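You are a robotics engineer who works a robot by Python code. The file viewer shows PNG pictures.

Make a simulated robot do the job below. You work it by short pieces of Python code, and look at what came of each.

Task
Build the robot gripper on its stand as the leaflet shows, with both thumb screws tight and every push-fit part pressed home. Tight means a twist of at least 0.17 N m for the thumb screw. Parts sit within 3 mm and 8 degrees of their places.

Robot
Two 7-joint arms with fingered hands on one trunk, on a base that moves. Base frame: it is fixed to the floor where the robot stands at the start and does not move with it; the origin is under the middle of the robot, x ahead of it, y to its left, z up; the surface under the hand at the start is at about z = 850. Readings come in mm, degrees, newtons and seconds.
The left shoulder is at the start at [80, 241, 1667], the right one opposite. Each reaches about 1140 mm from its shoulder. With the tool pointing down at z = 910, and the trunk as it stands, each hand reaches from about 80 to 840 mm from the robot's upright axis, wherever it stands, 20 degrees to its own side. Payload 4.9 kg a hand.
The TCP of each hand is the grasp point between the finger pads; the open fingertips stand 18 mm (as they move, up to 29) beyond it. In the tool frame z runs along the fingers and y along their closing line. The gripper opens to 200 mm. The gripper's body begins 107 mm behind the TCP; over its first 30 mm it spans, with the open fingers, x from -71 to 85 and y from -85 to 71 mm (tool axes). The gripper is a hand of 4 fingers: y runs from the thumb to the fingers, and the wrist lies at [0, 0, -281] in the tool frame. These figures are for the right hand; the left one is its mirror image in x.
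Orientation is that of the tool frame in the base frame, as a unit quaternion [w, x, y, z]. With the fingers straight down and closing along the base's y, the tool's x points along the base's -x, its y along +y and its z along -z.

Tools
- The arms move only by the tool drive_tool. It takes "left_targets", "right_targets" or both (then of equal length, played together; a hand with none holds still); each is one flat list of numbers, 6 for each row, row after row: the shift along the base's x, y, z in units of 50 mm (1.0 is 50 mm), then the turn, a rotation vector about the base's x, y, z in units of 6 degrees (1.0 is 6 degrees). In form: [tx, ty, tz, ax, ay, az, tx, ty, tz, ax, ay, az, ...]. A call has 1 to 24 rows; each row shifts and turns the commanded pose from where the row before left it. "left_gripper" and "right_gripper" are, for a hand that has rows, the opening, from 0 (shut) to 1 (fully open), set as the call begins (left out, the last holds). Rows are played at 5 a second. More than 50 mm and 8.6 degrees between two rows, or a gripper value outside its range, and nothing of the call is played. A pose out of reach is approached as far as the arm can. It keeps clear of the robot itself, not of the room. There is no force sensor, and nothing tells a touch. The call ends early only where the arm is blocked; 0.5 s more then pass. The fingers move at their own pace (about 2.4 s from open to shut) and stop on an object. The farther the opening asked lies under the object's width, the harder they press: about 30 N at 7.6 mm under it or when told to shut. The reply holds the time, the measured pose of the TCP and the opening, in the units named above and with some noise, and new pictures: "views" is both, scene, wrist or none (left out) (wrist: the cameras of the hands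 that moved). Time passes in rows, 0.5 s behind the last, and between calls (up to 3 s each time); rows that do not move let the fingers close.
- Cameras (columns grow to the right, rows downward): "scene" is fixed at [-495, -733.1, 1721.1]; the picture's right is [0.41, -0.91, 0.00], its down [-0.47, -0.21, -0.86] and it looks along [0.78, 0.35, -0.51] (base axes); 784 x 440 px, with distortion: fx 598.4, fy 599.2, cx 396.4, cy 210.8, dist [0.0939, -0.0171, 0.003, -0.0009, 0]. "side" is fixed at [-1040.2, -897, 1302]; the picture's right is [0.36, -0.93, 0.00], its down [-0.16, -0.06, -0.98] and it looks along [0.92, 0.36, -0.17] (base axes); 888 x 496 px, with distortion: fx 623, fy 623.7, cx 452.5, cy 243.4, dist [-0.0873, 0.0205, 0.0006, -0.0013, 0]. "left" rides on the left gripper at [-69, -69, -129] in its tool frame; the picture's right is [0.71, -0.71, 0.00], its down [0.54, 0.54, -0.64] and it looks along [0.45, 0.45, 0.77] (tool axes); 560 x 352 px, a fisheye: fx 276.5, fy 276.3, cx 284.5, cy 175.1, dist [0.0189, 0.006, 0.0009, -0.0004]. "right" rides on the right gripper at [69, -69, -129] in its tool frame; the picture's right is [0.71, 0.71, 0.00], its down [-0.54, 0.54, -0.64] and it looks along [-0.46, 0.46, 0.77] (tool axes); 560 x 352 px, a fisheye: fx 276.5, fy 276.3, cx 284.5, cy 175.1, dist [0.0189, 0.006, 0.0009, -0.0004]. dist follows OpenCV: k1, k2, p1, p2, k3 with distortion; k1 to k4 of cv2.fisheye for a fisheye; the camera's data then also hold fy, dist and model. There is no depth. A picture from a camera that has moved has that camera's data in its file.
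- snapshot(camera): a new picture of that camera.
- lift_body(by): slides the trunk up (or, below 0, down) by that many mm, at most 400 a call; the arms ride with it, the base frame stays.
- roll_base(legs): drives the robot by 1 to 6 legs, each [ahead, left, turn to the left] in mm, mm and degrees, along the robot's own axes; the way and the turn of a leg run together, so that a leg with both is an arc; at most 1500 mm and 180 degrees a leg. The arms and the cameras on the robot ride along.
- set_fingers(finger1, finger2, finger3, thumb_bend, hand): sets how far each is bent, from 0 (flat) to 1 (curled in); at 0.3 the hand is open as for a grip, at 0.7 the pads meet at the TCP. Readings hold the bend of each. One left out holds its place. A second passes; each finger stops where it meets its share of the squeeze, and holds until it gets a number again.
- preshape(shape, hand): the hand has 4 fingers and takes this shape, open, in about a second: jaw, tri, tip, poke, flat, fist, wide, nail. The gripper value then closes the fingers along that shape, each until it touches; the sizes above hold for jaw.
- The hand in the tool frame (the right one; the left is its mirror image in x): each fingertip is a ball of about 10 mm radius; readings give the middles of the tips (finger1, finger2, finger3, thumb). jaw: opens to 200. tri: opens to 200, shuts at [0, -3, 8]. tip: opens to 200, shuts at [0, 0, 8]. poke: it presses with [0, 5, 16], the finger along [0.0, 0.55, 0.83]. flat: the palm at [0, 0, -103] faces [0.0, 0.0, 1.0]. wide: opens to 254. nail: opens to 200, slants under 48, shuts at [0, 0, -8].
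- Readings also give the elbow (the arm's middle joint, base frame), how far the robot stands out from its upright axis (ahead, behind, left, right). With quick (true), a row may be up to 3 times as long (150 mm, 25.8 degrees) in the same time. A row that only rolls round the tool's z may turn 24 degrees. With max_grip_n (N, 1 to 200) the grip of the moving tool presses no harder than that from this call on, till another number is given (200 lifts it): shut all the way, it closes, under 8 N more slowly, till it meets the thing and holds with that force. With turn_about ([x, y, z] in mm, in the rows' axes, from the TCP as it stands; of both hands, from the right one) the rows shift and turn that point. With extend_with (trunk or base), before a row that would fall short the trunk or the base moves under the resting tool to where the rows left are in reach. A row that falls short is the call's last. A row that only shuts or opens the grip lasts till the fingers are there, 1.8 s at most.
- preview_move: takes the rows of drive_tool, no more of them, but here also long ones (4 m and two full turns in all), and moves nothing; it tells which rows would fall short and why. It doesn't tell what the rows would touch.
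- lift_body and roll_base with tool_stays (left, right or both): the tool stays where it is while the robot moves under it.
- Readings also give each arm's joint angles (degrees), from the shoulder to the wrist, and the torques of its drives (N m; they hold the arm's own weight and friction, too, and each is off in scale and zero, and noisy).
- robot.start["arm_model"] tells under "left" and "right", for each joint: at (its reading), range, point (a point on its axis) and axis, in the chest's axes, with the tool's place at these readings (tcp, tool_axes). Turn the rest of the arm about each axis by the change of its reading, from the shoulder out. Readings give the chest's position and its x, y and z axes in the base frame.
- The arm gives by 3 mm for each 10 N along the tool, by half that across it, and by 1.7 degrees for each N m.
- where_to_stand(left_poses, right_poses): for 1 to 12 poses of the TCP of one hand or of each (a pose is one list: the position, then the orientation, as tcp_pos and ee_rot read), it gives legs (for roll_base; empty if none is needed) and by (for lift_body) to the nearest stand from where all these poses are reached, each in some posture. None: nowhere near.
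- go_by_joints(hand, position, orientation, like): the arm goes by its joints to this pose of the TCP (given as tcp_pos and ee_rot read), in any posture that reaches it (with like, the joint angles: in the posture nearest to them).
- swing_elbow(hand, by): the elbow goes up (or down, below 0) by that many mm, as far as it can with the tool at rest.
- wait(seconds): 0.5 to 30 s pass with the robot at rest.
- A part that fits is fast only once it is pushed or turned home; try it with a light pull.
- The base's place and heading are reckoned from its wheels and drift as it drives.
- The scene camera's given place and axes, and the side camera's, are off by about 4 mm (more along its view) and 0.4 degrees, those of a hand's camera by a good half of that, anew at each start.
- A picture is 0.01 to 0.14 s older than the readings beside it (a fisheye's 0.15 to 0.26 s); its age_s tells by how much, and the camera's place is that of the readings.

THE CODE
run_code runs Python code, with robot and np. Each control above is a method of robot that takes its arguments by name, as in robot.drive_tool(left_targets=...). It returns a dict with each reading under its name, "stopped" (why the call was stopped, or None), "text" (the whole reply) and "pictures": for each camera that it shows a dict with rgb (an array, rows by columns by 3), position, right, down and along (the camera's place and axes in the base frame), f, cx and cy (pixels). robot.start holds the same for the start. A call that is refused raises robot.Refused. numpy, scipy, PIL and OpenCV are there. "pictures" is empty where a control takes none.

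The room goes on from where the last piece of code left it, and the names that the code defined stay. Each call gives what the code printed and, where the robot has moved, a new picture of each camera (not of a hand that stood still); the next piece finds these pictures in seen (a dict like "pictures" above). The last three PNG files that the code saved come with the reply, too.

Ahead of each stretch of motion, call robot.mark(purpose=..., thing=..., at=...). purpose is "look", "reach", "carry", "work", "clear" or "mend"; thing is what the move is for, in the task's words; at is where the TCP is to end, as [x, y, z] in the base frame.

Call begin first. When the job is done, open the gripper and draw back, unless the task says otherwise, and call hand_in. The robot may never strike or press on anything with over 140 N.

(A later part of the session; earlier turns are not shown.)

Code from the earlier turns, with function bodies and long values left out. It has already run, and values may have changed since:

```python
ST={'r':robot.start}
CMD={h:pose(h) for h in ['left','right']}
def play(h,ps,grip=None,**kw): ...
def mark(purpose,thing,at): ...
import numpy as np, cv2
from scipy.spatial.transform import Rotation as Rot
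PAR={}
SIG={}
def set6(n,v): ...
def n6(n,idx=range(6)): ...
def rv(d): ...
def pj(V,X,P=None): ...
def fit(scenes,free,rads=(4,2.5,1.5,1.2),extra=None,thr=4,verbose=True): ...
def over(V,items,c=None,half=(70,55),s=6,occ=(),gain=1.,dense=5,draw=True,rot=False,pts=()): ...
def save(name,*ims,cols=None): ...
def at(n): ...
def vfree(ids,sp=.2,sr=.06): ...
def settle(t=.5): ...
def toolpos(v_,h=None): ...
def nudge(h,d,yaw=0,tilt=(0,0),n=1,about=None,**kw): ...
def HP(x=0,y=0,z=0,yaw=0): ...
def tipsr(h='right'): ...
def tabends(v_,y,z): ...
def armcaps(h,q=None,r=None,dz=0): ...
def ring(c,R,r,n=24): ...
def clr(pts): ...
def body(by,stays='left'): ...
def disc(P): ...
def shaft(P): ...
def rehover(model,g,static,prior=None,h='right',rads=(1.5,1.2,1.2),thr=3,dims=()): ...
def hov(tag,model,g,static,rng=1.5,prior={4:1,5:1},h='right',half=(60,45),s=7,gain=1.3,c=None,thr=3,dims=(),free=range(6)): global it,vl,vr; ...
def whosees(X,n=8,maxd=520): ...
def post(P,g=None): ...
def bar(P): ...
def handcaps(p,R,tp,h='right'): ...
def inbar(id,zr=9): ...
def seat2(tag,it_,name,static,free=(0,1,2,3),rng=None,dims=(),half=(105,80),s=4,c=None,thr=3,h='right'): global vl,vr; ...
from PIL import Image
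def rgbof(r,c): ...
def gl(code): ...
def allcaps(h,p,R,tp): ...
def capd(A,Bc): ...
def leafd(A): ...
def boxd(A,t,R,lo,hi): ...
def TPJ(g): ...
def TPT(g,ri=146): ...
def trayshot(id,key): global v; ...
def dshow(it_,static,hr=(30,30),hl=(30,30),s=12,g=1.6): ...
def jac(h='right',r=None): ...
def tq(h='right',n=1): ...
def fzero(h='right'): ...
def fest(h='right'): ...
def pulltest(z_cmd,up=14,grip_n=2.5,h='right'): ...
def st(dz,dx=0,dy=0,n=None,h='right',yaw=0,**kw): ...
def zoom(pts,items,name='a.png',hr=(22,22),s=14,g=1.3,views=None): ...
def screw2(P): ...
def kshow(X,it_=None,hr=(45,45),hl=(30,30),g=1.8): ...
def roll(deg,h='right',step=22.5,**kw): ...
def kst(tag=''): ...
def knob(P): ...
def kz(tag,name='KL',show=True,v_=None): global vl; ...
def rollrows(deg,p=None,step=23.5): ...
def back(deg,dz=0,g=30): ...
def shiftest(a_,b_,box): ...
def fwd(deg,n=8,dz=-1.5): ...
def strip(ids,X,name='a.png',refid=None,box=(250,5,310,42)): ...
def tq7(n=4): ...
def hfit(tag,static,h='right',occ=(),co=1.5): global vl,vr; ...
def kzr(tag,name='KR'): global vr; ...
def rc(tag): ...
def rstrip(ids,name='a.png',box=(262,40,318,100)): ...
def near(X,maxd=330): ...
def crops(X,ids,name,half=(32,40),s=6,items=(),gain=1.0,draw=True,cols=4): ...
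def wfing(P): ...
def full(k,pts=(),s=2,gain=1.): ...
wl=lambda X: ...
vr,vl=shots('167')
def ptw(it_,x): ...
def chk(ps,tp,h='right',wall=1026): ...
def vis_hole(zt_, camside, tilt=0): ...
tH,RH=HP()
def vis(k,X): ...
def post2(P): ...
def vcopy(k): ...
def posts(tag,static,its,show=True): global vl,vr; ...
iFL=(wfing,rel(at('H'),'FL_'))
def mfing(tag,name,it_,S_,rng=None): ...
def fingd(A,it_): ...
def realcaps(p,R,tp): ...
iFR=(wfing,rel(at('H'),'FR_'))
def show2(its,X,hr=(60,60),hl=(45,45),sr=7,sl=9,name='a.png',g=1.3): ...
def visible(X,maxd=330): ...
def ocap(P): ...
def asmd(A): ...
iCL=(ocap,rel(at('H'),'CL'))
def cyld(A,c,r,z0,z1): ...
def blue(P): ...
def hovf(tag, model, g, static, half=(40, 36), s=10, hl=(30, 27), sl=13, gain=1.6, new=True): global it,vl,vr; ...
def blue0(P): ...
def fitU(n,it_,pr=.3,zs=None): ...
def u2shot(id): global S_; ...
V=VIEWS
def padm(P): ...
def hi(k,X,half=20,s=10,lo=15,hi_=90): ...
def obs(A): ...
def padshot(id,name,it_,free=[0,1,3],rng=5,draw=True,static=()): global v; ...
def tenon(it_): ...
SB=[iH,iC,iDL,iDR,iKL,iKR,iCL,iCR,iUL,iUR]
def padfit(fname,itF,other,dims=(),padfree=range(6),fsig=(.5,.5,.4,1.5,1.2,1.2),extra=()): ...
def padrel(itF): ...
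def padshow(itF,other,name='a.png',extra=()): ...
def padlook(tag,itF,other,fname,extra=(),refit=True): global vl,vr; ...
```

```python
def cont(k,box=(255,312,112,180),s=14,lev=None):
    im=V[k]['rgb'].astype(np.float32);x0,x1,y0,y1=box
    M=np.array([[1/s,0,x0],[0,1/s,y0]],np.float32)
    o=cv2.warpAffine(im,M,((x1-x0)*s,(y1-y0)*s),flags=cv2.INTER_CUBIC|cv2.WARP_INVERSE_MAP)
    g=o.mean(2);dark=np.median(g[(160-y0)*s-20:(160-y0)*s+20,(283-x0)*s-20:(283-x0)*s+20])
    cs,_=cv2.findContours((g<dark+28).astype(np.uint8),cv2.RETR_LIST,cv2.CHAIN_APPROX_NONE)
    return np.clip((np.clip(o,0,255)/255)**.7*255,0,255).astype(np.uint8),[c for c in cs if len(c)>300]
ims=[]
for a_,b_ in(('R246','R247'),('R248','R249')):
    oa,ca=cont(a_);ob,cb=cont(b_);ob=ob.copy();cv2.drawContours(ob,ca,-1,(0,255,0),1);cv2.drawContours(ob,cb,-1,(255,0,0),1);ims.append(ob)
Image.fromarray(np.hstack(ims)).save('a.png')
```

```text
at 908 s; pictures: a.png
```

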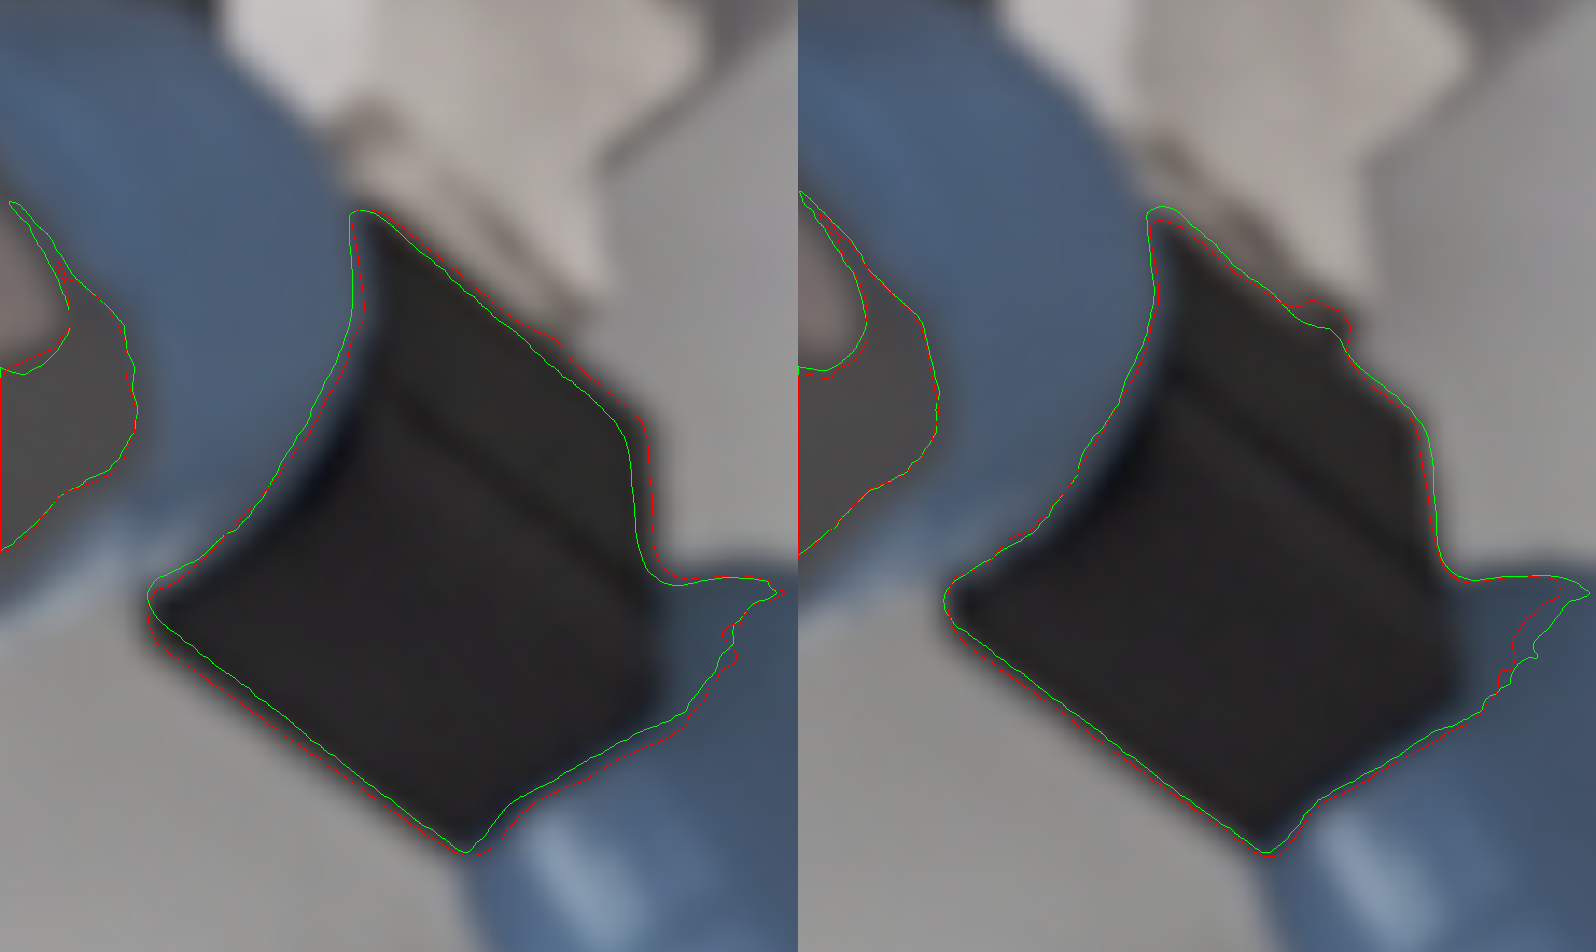

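```python
mark('mend','black pad',HP(1,-18,166)[0])
p0,R0=CMD['right'];RUP=R0.copy()
dR=RH@rv([5,3.8,-.8])@RH.T;piv=p0+[0,0,-21]
p1=piv+dR@(p0-piv)+np.array([.4,-1.0,5.8])
play('right',[(p0+[0,0,4.5],R0),((p0+[0,0,5.8]+p1)/2,Rot.from_rotvec(Rot.from_matrix(dR).as_rotvec()/2).as_matrix()@R0),(p1,dR@R0)]);settle();print(fest());tipsr()
padlook('250',iFR,iFL,'FR_',refit=True)
```

```text
[1.41 0.02 0.68]
[[115.3, -0.1, 6.8], [-0.9, 17.2, 8.0], [-118.5, -0.2, 4.6], [0.5, -16.8, 9.3]] [0.26, 0.67, 0.24, 0.67] 14.1
held: tenon [  0.81 -16.03 144.92] [-1.92  0.52  1.48] | pad [  2.36 -16.2  147.02   1.81   5.06   4.16] | pad-tenon [ 1.55 -0.17  2.1 ] [7.11 3.43 0.23]
tool-cmd [ 0.84  3.19 -4.33] tool [  3.48 -18.2  167.8 ]
fit:  tenon [  0.9  -16.65 145.17] [-1.47  0.51  1.68] | pad [  0.96 -16.43 148.29  -1.72   5.08   4.73] | pad-tenon [0.06 0.22 3.12] [ 6.53  4.14 -3.48]
gP2 [ -0.72   0.27 -20.21  -3.9    0.45   0.72]
at 910 s; pictures: scene, right, side, a.png
```

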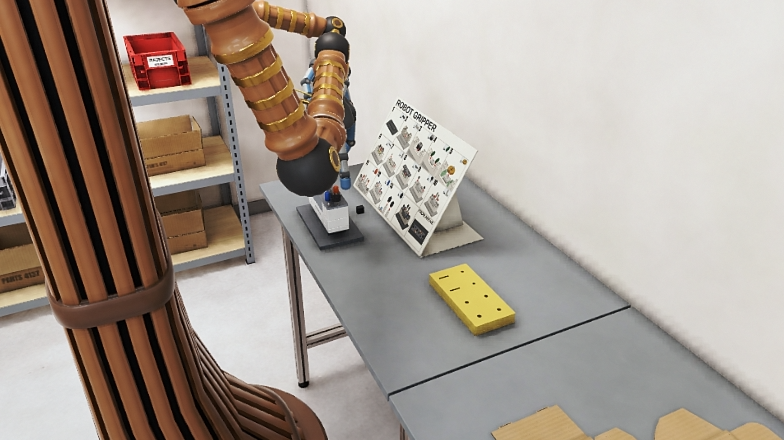

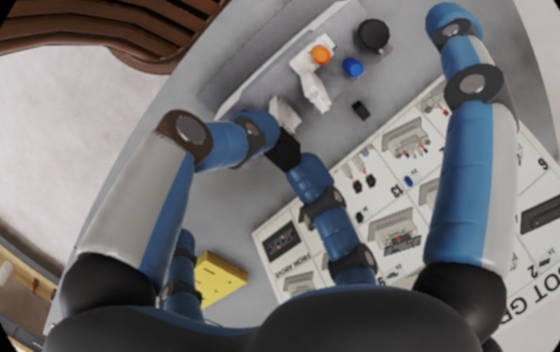

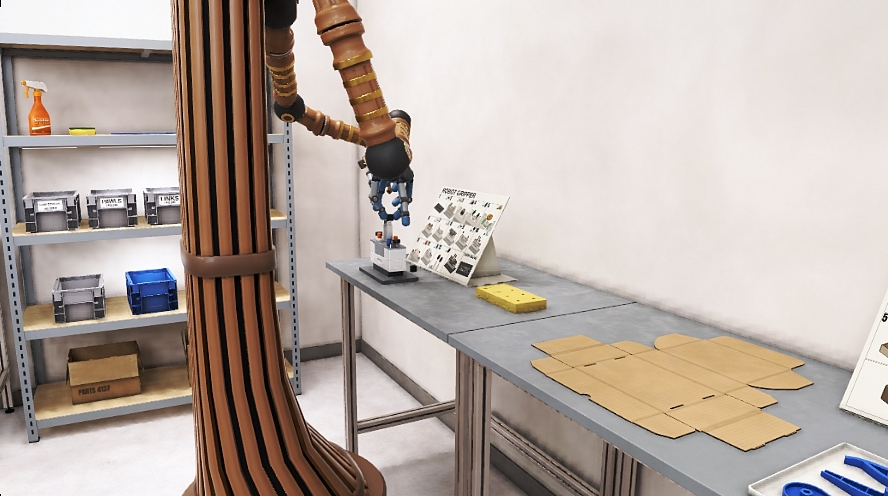

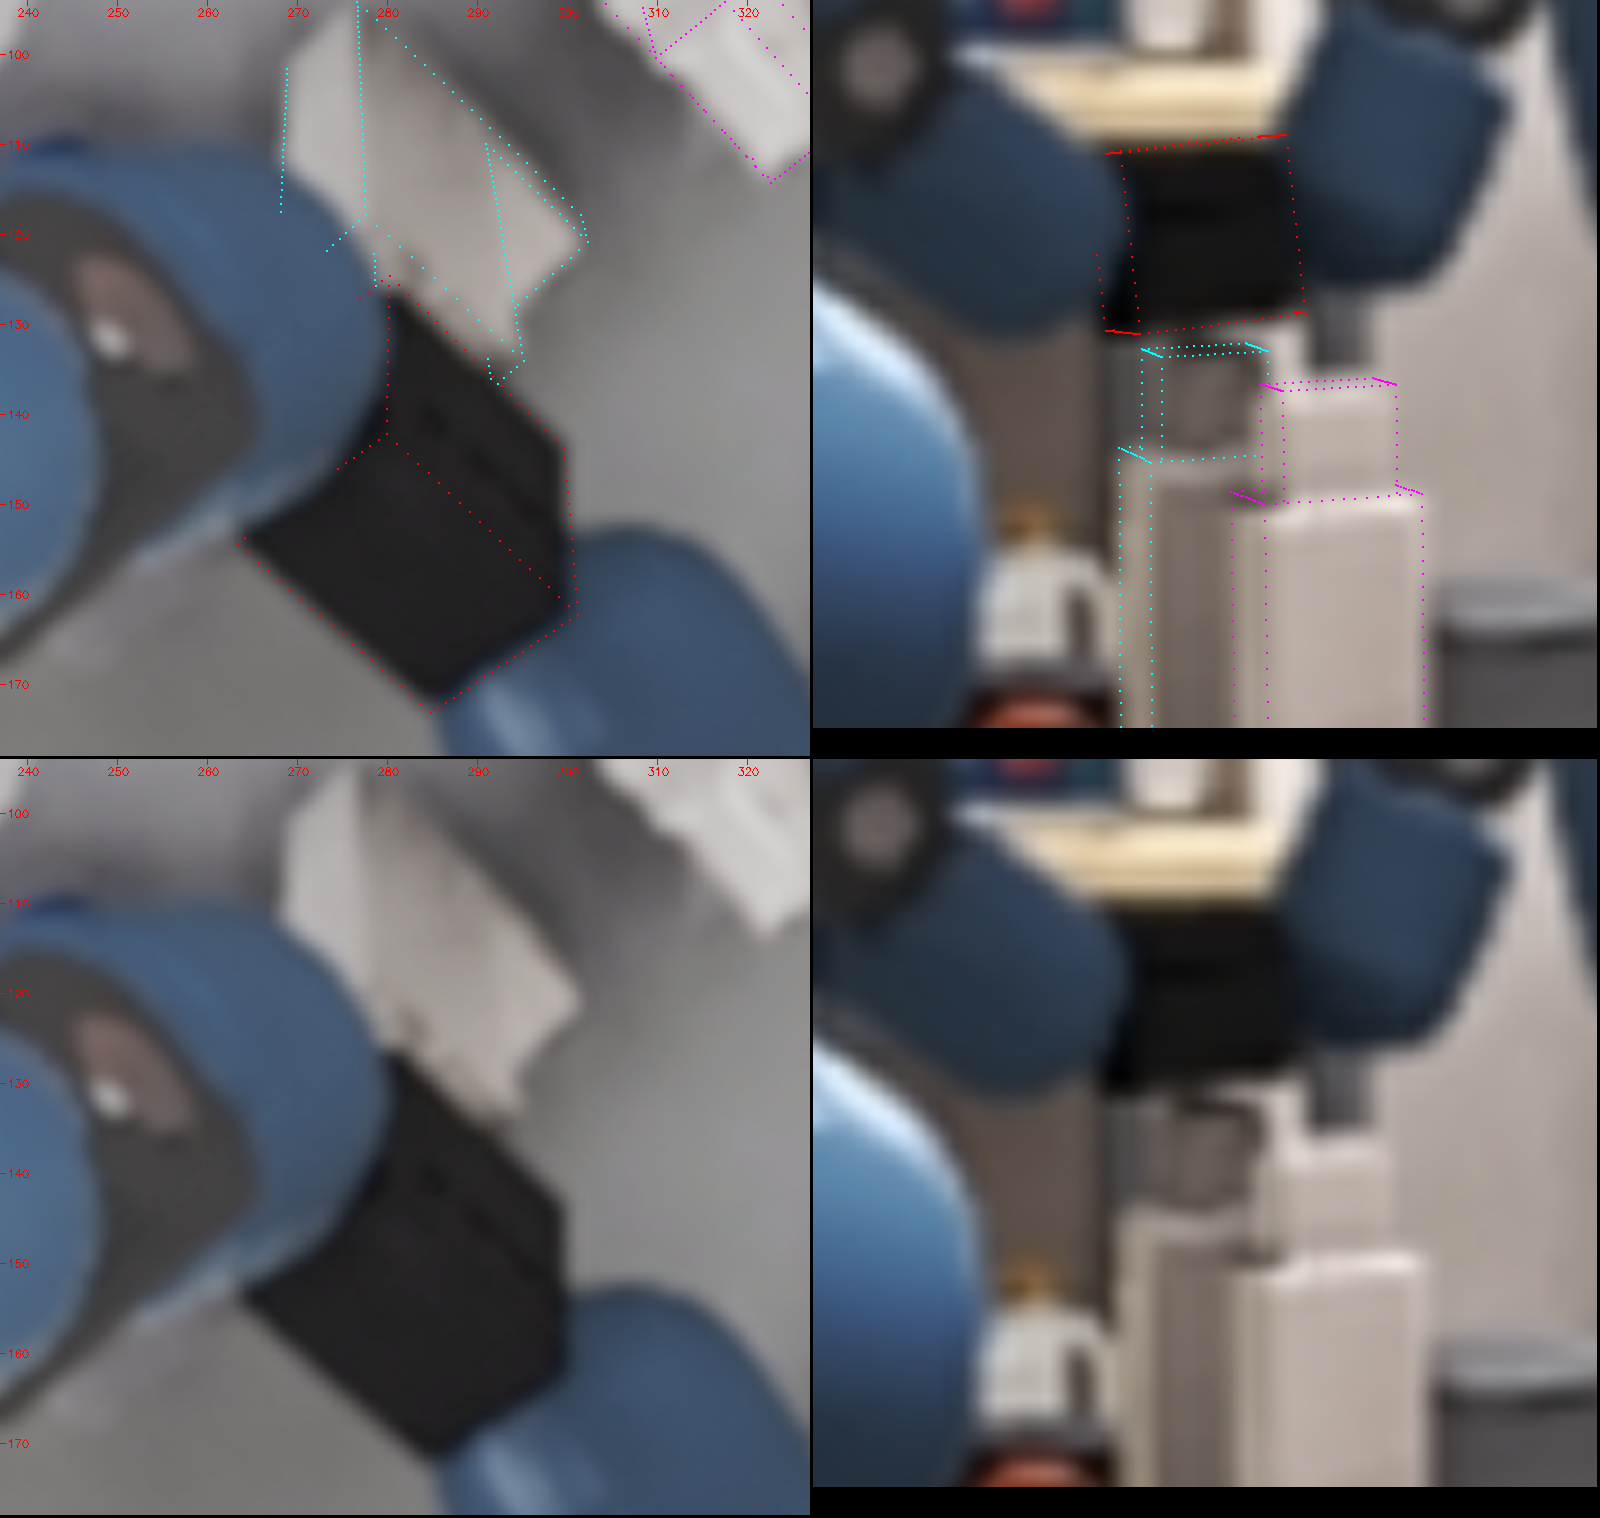

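```python
ims=[]
for a_,b_ in(('R248','R250'),):
    oa,ca=cont(a_,(240,330,100,195),10);ob,cb=cont(b_,(240,330,100,195),10);ob=ob.copy();cv2.drawContours(ob,ca,-1,(0,255,0),1);cv2.drawContours(ob,cb,-1,(255,0,0),1);ims+=[oa,ob]
Image.fromarray(np.hstack(ims)).save('a.png')
print(ST['r']['right_bend'])
```

```text
[0.26, 0.67, 0.24, 0.67]
at 910 s; pictures: a.png
```

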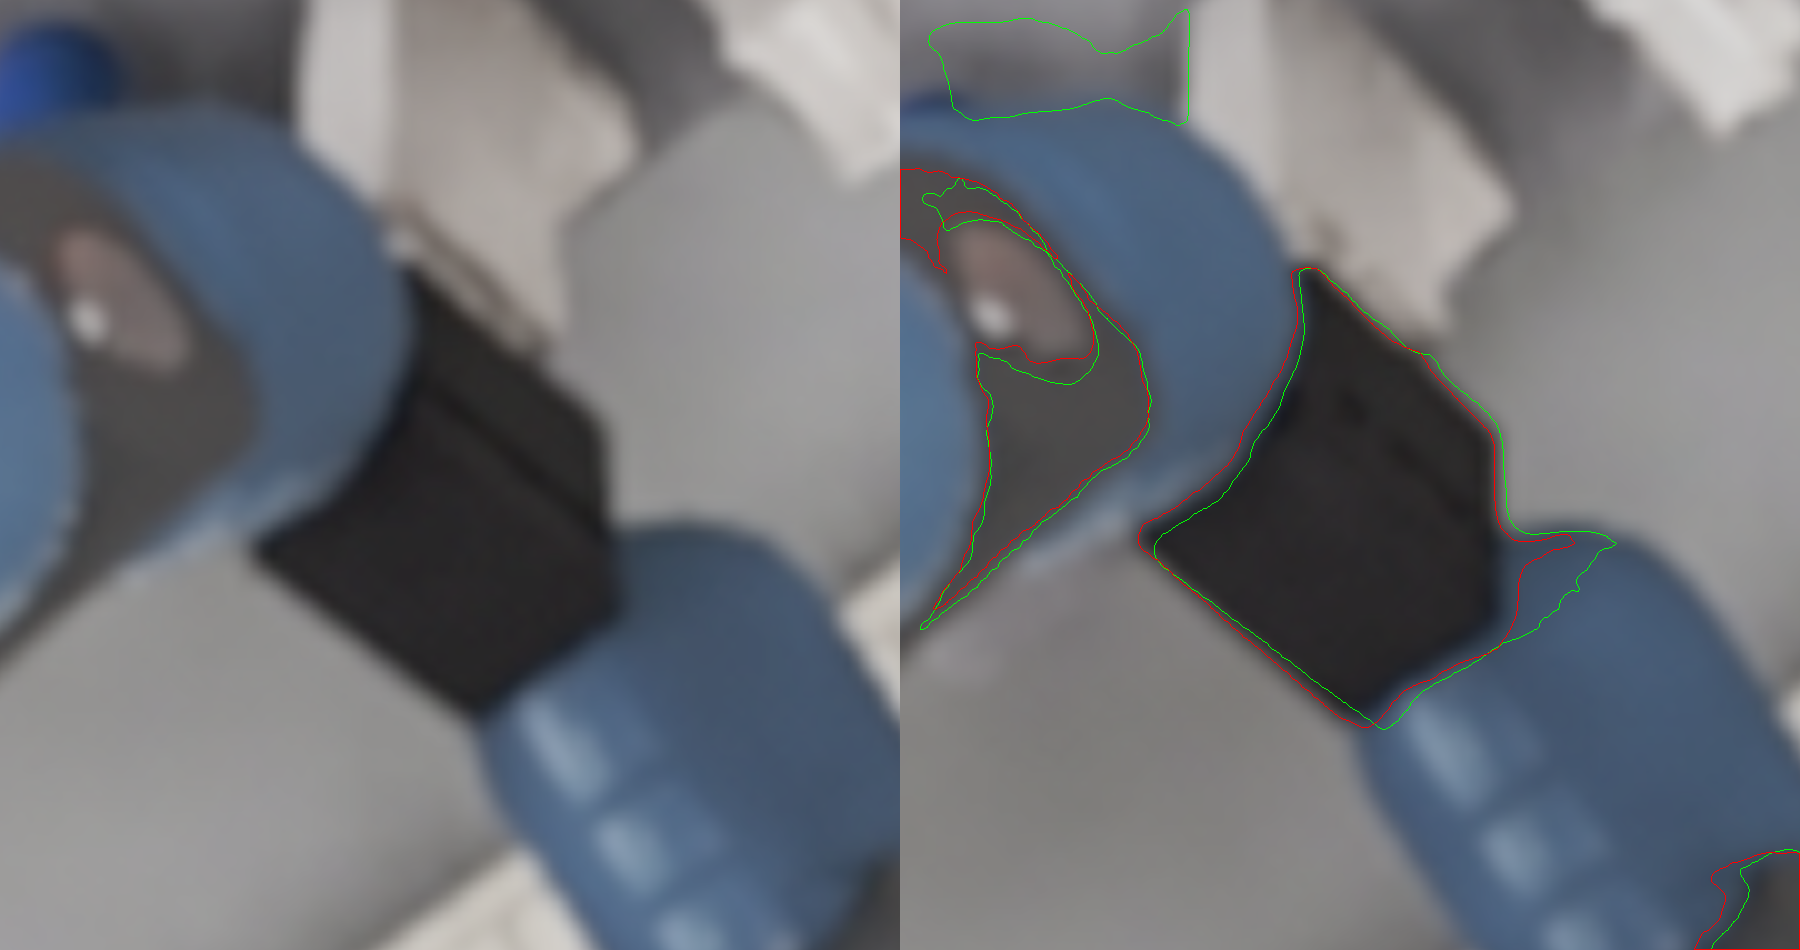

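```python
set6('gP',[-.68,.2,-20.4,-3.6,.45,.7])
p0,R0=CMD['right'];piv=p0+R0@[0,0,20.5]
nudge('right',[.7,-1.1,-1.7],yaw=3.2,about=piv);settle();print(fest());tipsr()
padlook('251',iFR,iFL,'FR_',refit=True)
```

```text
[1.41 0.03 1.82]
[[115.3, -0.1, 6.8], [0.0, 17.5, 8.6], [-114.7, -0.4, 5.6], [0.5, -16.8, 9.3]] [0.26, 0.67, 0.26, 0.67] 14.2
held: tenon [  0.9  -16.65 145.17] [-1.47  0.51  1.68] | pad [  1.08 -18.15 146.01   1.61   4.59   5.09] | pad-tenon [ 0.18 -1.5   0.84] [ 6.21  4.4  -0.15]
tool-cmd [-0.17  2.64 -4.2 ] tool [  3.32 -19.78 166.23]
fit:  tenon [  0.91 -16.46 145.31] [-1.57  0.58  1.76] | pad [  1.04 -17.89 145.92   3.09   5.68   4.75] | pad-tenon [ 0.13 -1.43  0.61] [7.45 3.92 1.24]
gP2 [ -0.61   0.84 -20.33  -2.16   1.26   0.34]
at 911 s; pictures: scene, right, side, a.png
```

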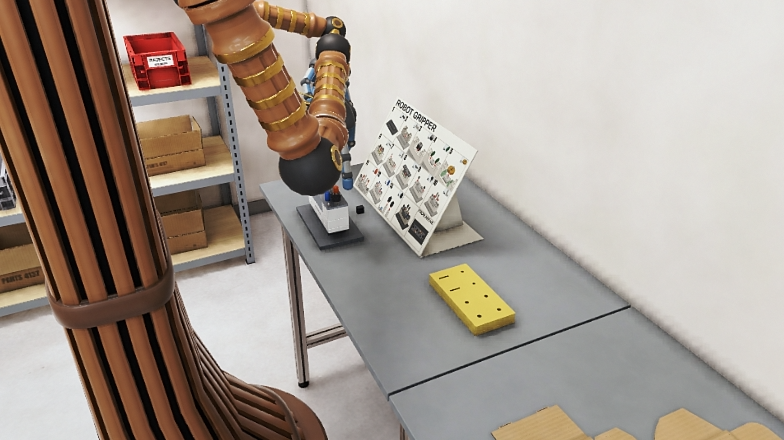

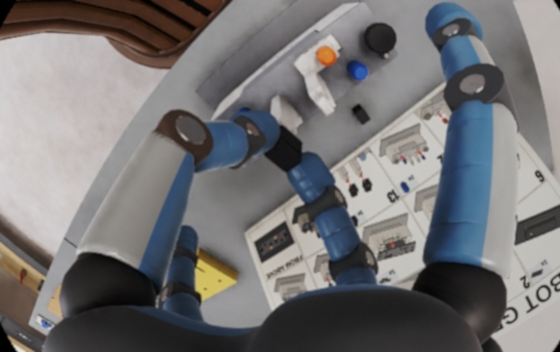

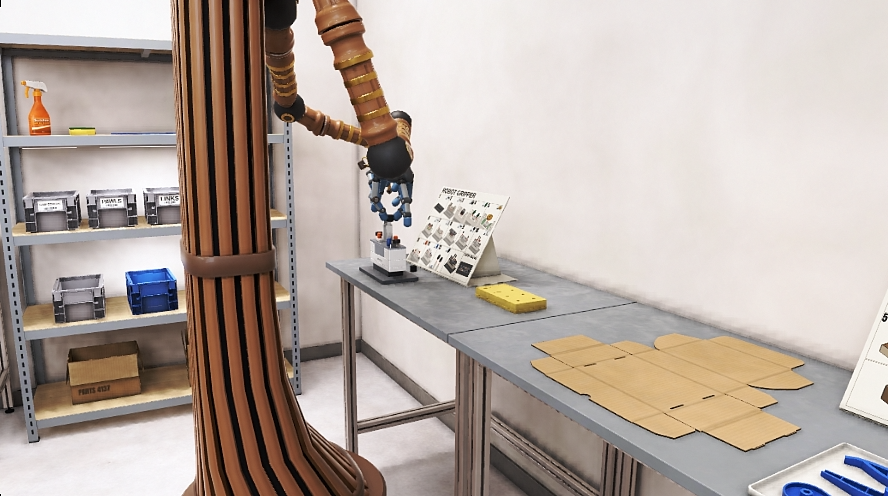

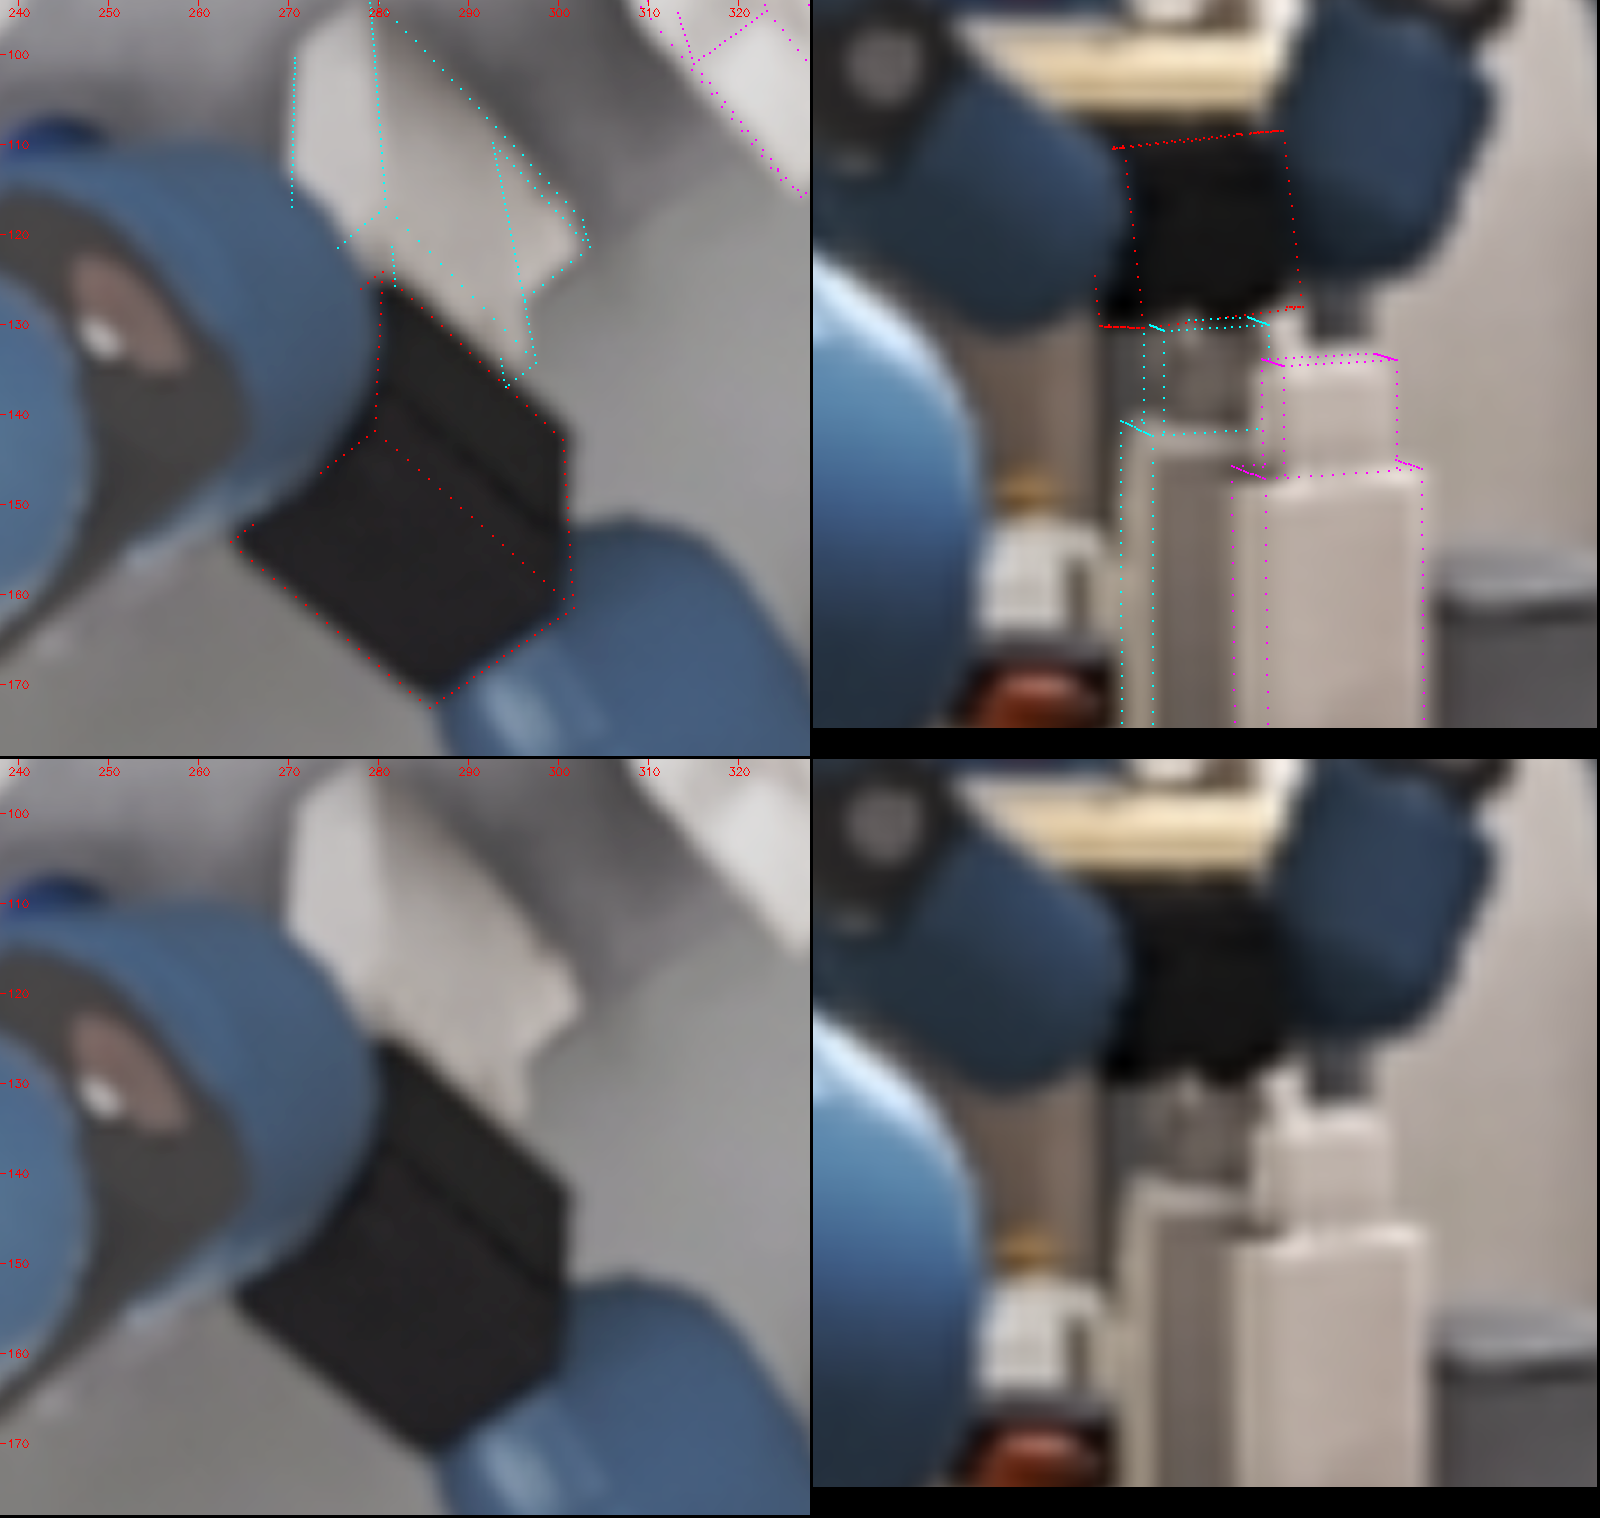

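```python
oa,ca=cont('R250',(250,320,105,185),11);ob,cb=cont('R251',(250,320,105,185),11);ob=ob.copy();cv2.drawContours(ob,ca,-1,(0,255,0),1);cv2.drawContours(ob,cb,-1,(255,0,0),1)
Image.fromarray(np.hstack([oa,ob])).save('a.png')
Xc=HP(0.8,-16.6,146)[0]
save('b.png',*[over(V[k],[],c=pj(V[k],Xc[None])[0],half=(13,12),s=17,rot=True,draw=False,gain=1.5) for k in['L244','L245','L246','L247','L248','L249','L250','L251']],cols=4)
```

```text
at 911 s; pictures: a.png, b.png
```

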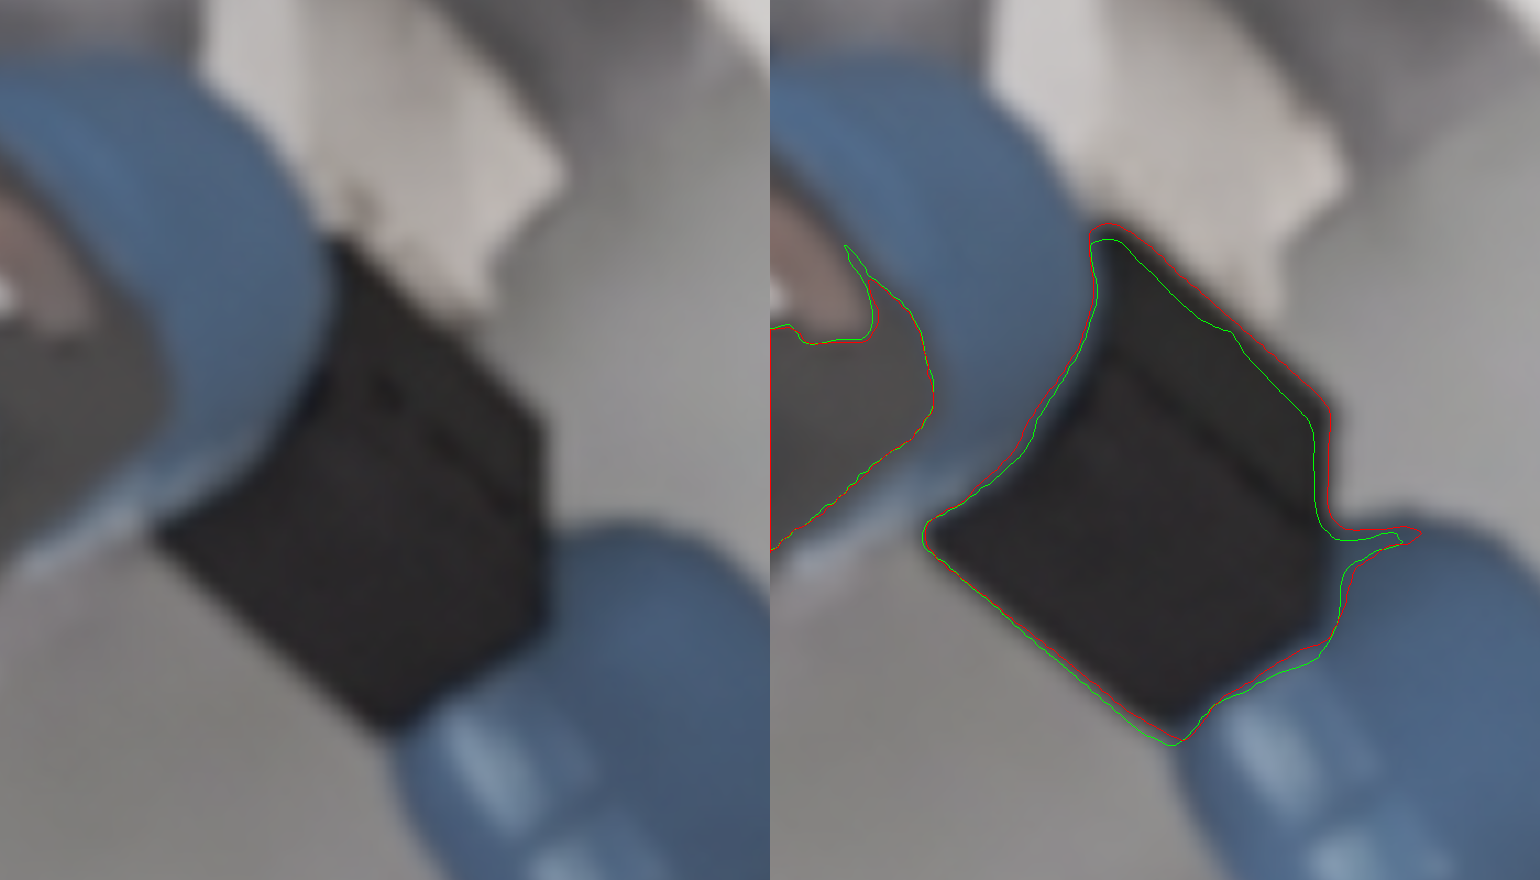

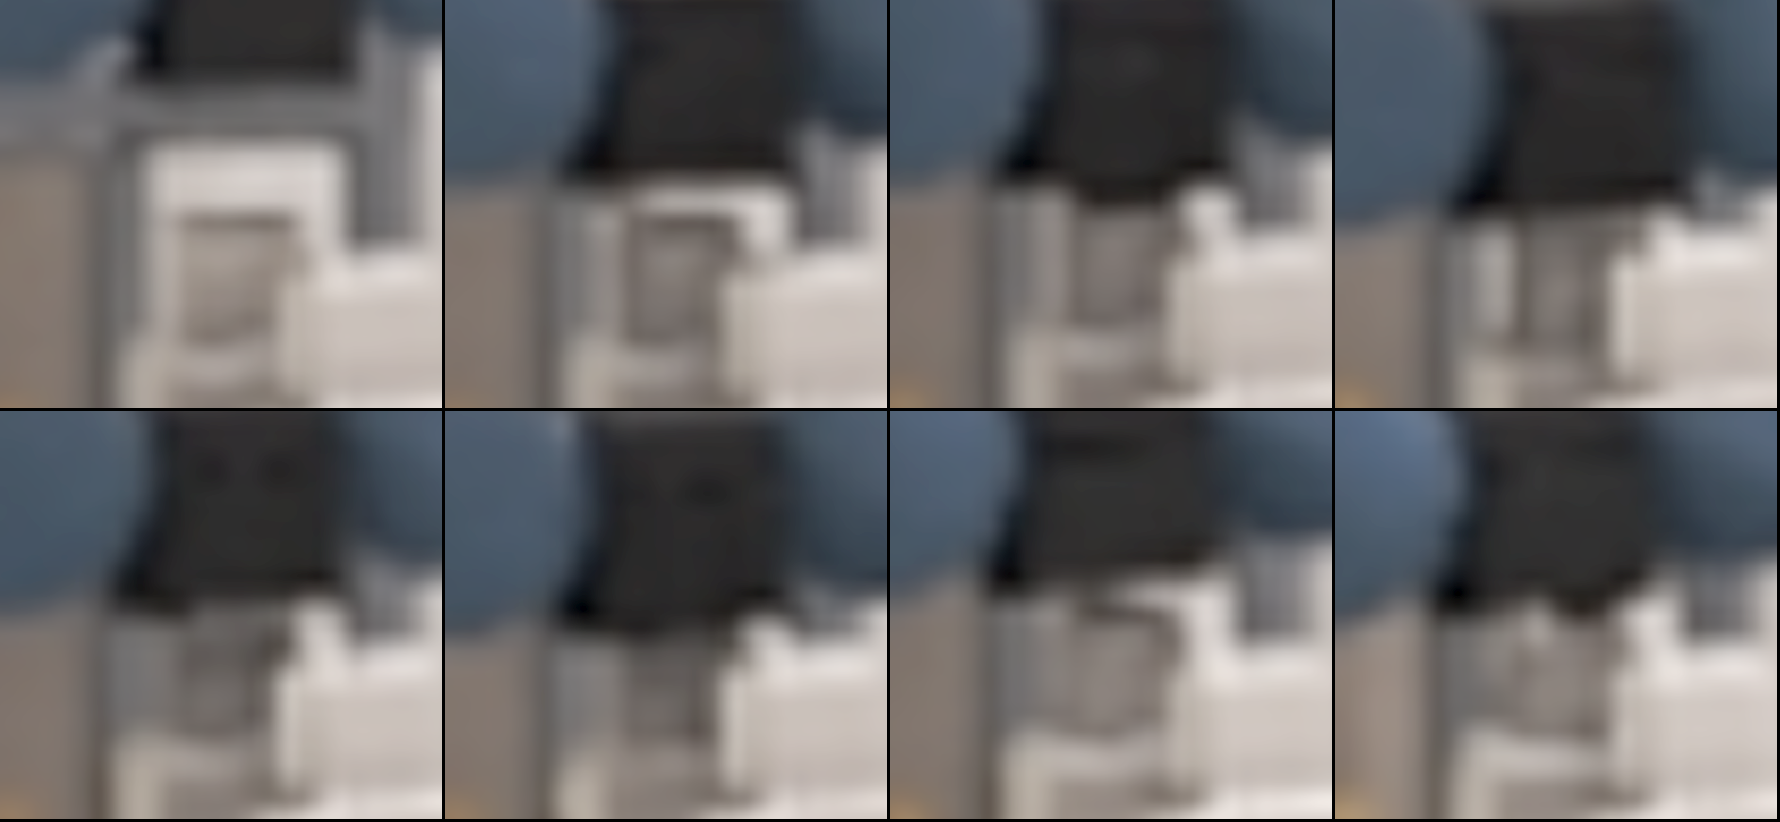

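```python
for k in range(195,212):
    kk='R%d'%k
    if kk in V:
        tp_=np.array(V[kk]['tp']['right'] if isinstance(V[kk]['tp'],dict) else V[kk]['tp'])
        print(kk,((toolpos(V[kk])[0]-tH)@RH).round(1),round(float(np.linalg.norm(tp_[1]-tp_[3])),1),'L%d'%k in V)
save('b.png',*[over(V[k],[iCL],c=pj(V[k],HP(-13.4,36.7,92)[0][None])[0],half=(15,17),s=14,rot=True,gain=1.3) for k in['L195','L196','L197','L198','L199','L200','L201'] if k in V],cols=4)
```

```text
R195 [-14.6  36.5 117.1] 30.1 True
R196 [-12.8  34.6 114.1] 30.1 True
R197 [-12.3  33.5 101.9] 28.2 True
R198 [-13.9  34.4 122.8] 14.1 True
R199 [-14.7  35.5 115. ] 12.7 True
R200 [-14.8  35.2 104.8] 40.5 True
R201 [-15.6  35.  111.1] 28.4 True
R202 [-14.8  34.8 121.8] 40.7 True
R203 [400.3  -2.1  44.9] 40.7 False
R204 [401.3  -1.5 -14.5] 38.8 False
R205 [403.   -2.7  45.6] 29.4 False
R206 [ 15.4 -37.  114.5] 27.7 True
R207 [ 13.1 -36.3 115.1] 27.7 True
R208 [ 13.1 -37.9 101.9] 28.4 True
R209 [ 12.5 -36.4 120.8] 12.0 True
R210 [ 12.2 -37.8 102.9] 41.5 True
R211 [ 12.  -37.8 108.9] 28.2 True
at 911 s; pictures: b.png
```

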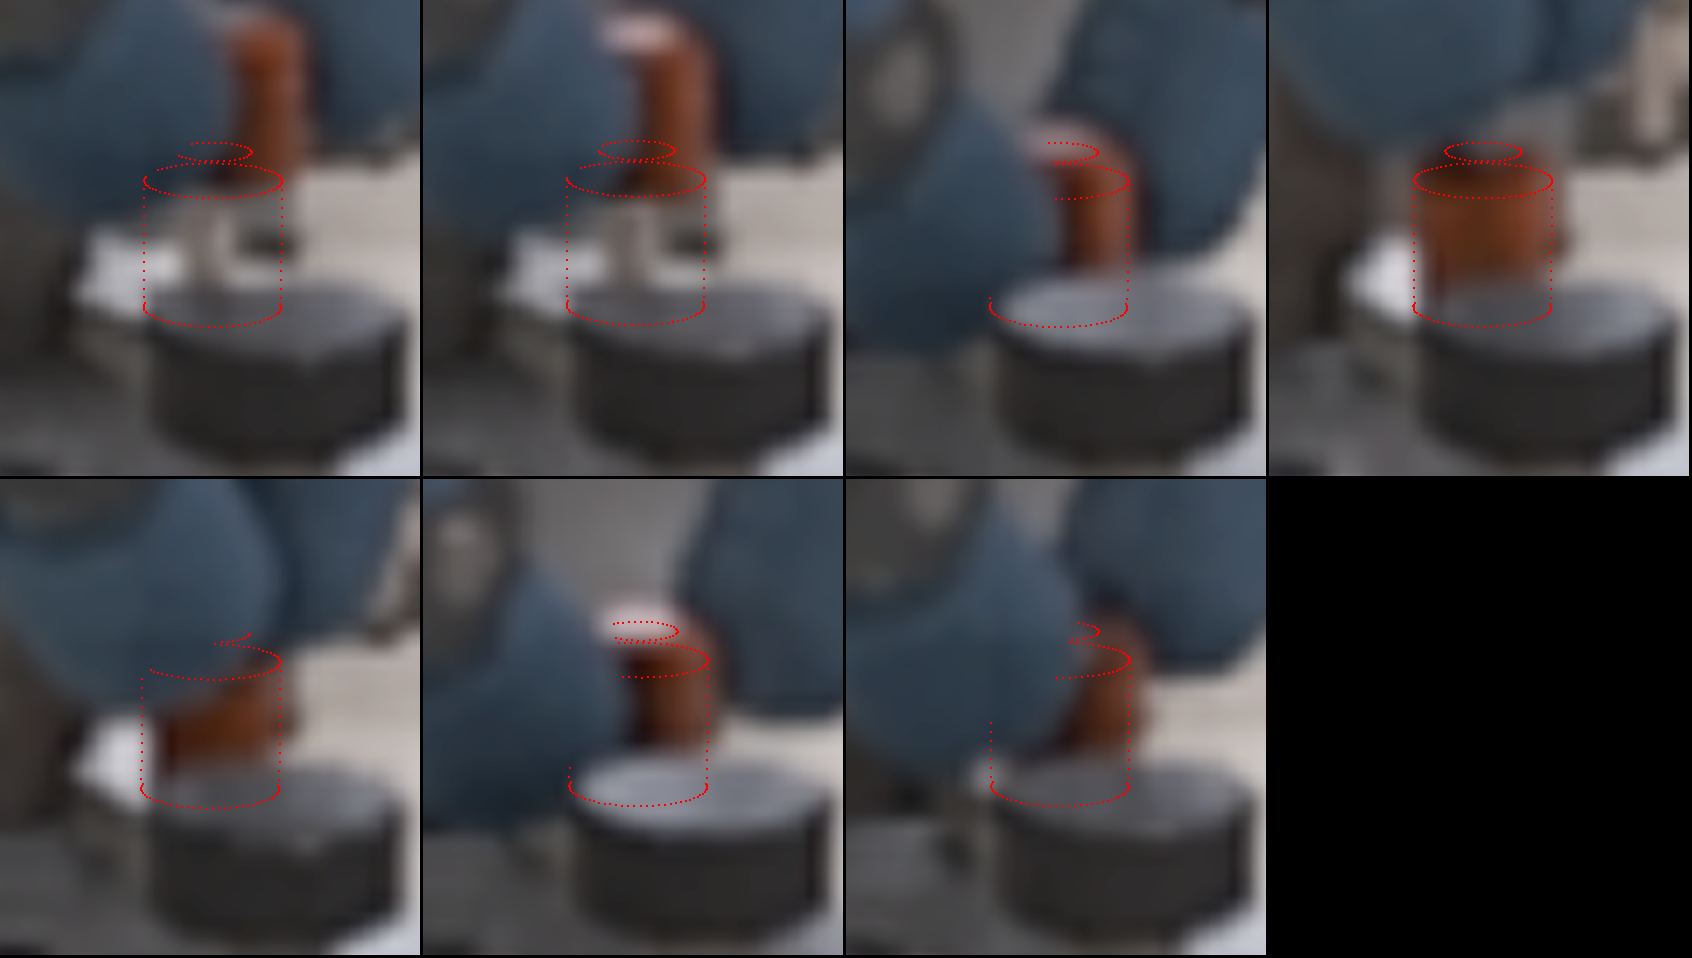

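```python
p0,R0=CMD['right']
play('right',[(p0+[1.2,.3,0],R0),(p0+[1.3,.4,-1],R0),(p0+[1.3,.4,-2.2],R0)]);settle();print(fest());tipsr()
def padfit(fname,itF,other,dims=(),padfree=range(6),fsig=(.5,.5,.4,1.5,1.2,1.2),extra=(),ts=4.):
    it_=(padm,at('X'))
    for i,s_ in enumerate(fsig): SIG[fname+'.%d'%i]=(PAR[fname+'.%d'%i],s_)
    for i in(4,5): SIG['X.%d'%i]=(PAR['X.%d'%i],ts)
    sc=[(vr,SB+[itF,it_]+list(extra),[other]),(vl,SB+[itF,it_]+list(extra),[other])]
    fit(sc,vfree([vr['id'],vl['id']],1.5,.3)+n6('X',padfree)+n6(fname)+list(dims),rads=(2.5,2,1.5,1.2),thr=3,verbose=False)
    for n in n6('X')+n6(fname): SIG.pop(n,None)
    padrel(itF)
padlook('252',iFR,iFL,'FR_',refit=True)
```

```text
[1.21 0.28 3.83]
[[115.3, -0.1, 6.8], [-0.3, 17.6, 8.6], [-114.7, -0.4, 5.6], [0.2, -16.0, 7.3]] [0.26, 0.67, 0.26, 0.67] 14.4
held: tenon [  0.91 -16.46 145.31] [-1.57  0.58  1.76] | pad [  1.61 -17.65 144.94   1.62   4.66   5.07] | pad-tenon [ 0.7  -1.19 -0.38] [ 6.38  4.32 -0.24]
tool-cmd [-0.93  2.7  -3.07] tool [  3.85 -19.3  165.16]
fit:  tenon [  1.35 -16.2  145.47] [-1.61  0.77  1.51] | pad [  2.2  -16.41 145.05   5.16   9.57   7.81] | pad-tenon [ 0.86 -0.21 -0.41] [11.66  6.44  3.47]
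gP2 [ -0.01   1.59 -20.05  -0.04   5.45   3.01]
at 912 s; pictures: scene, side, a.png
```

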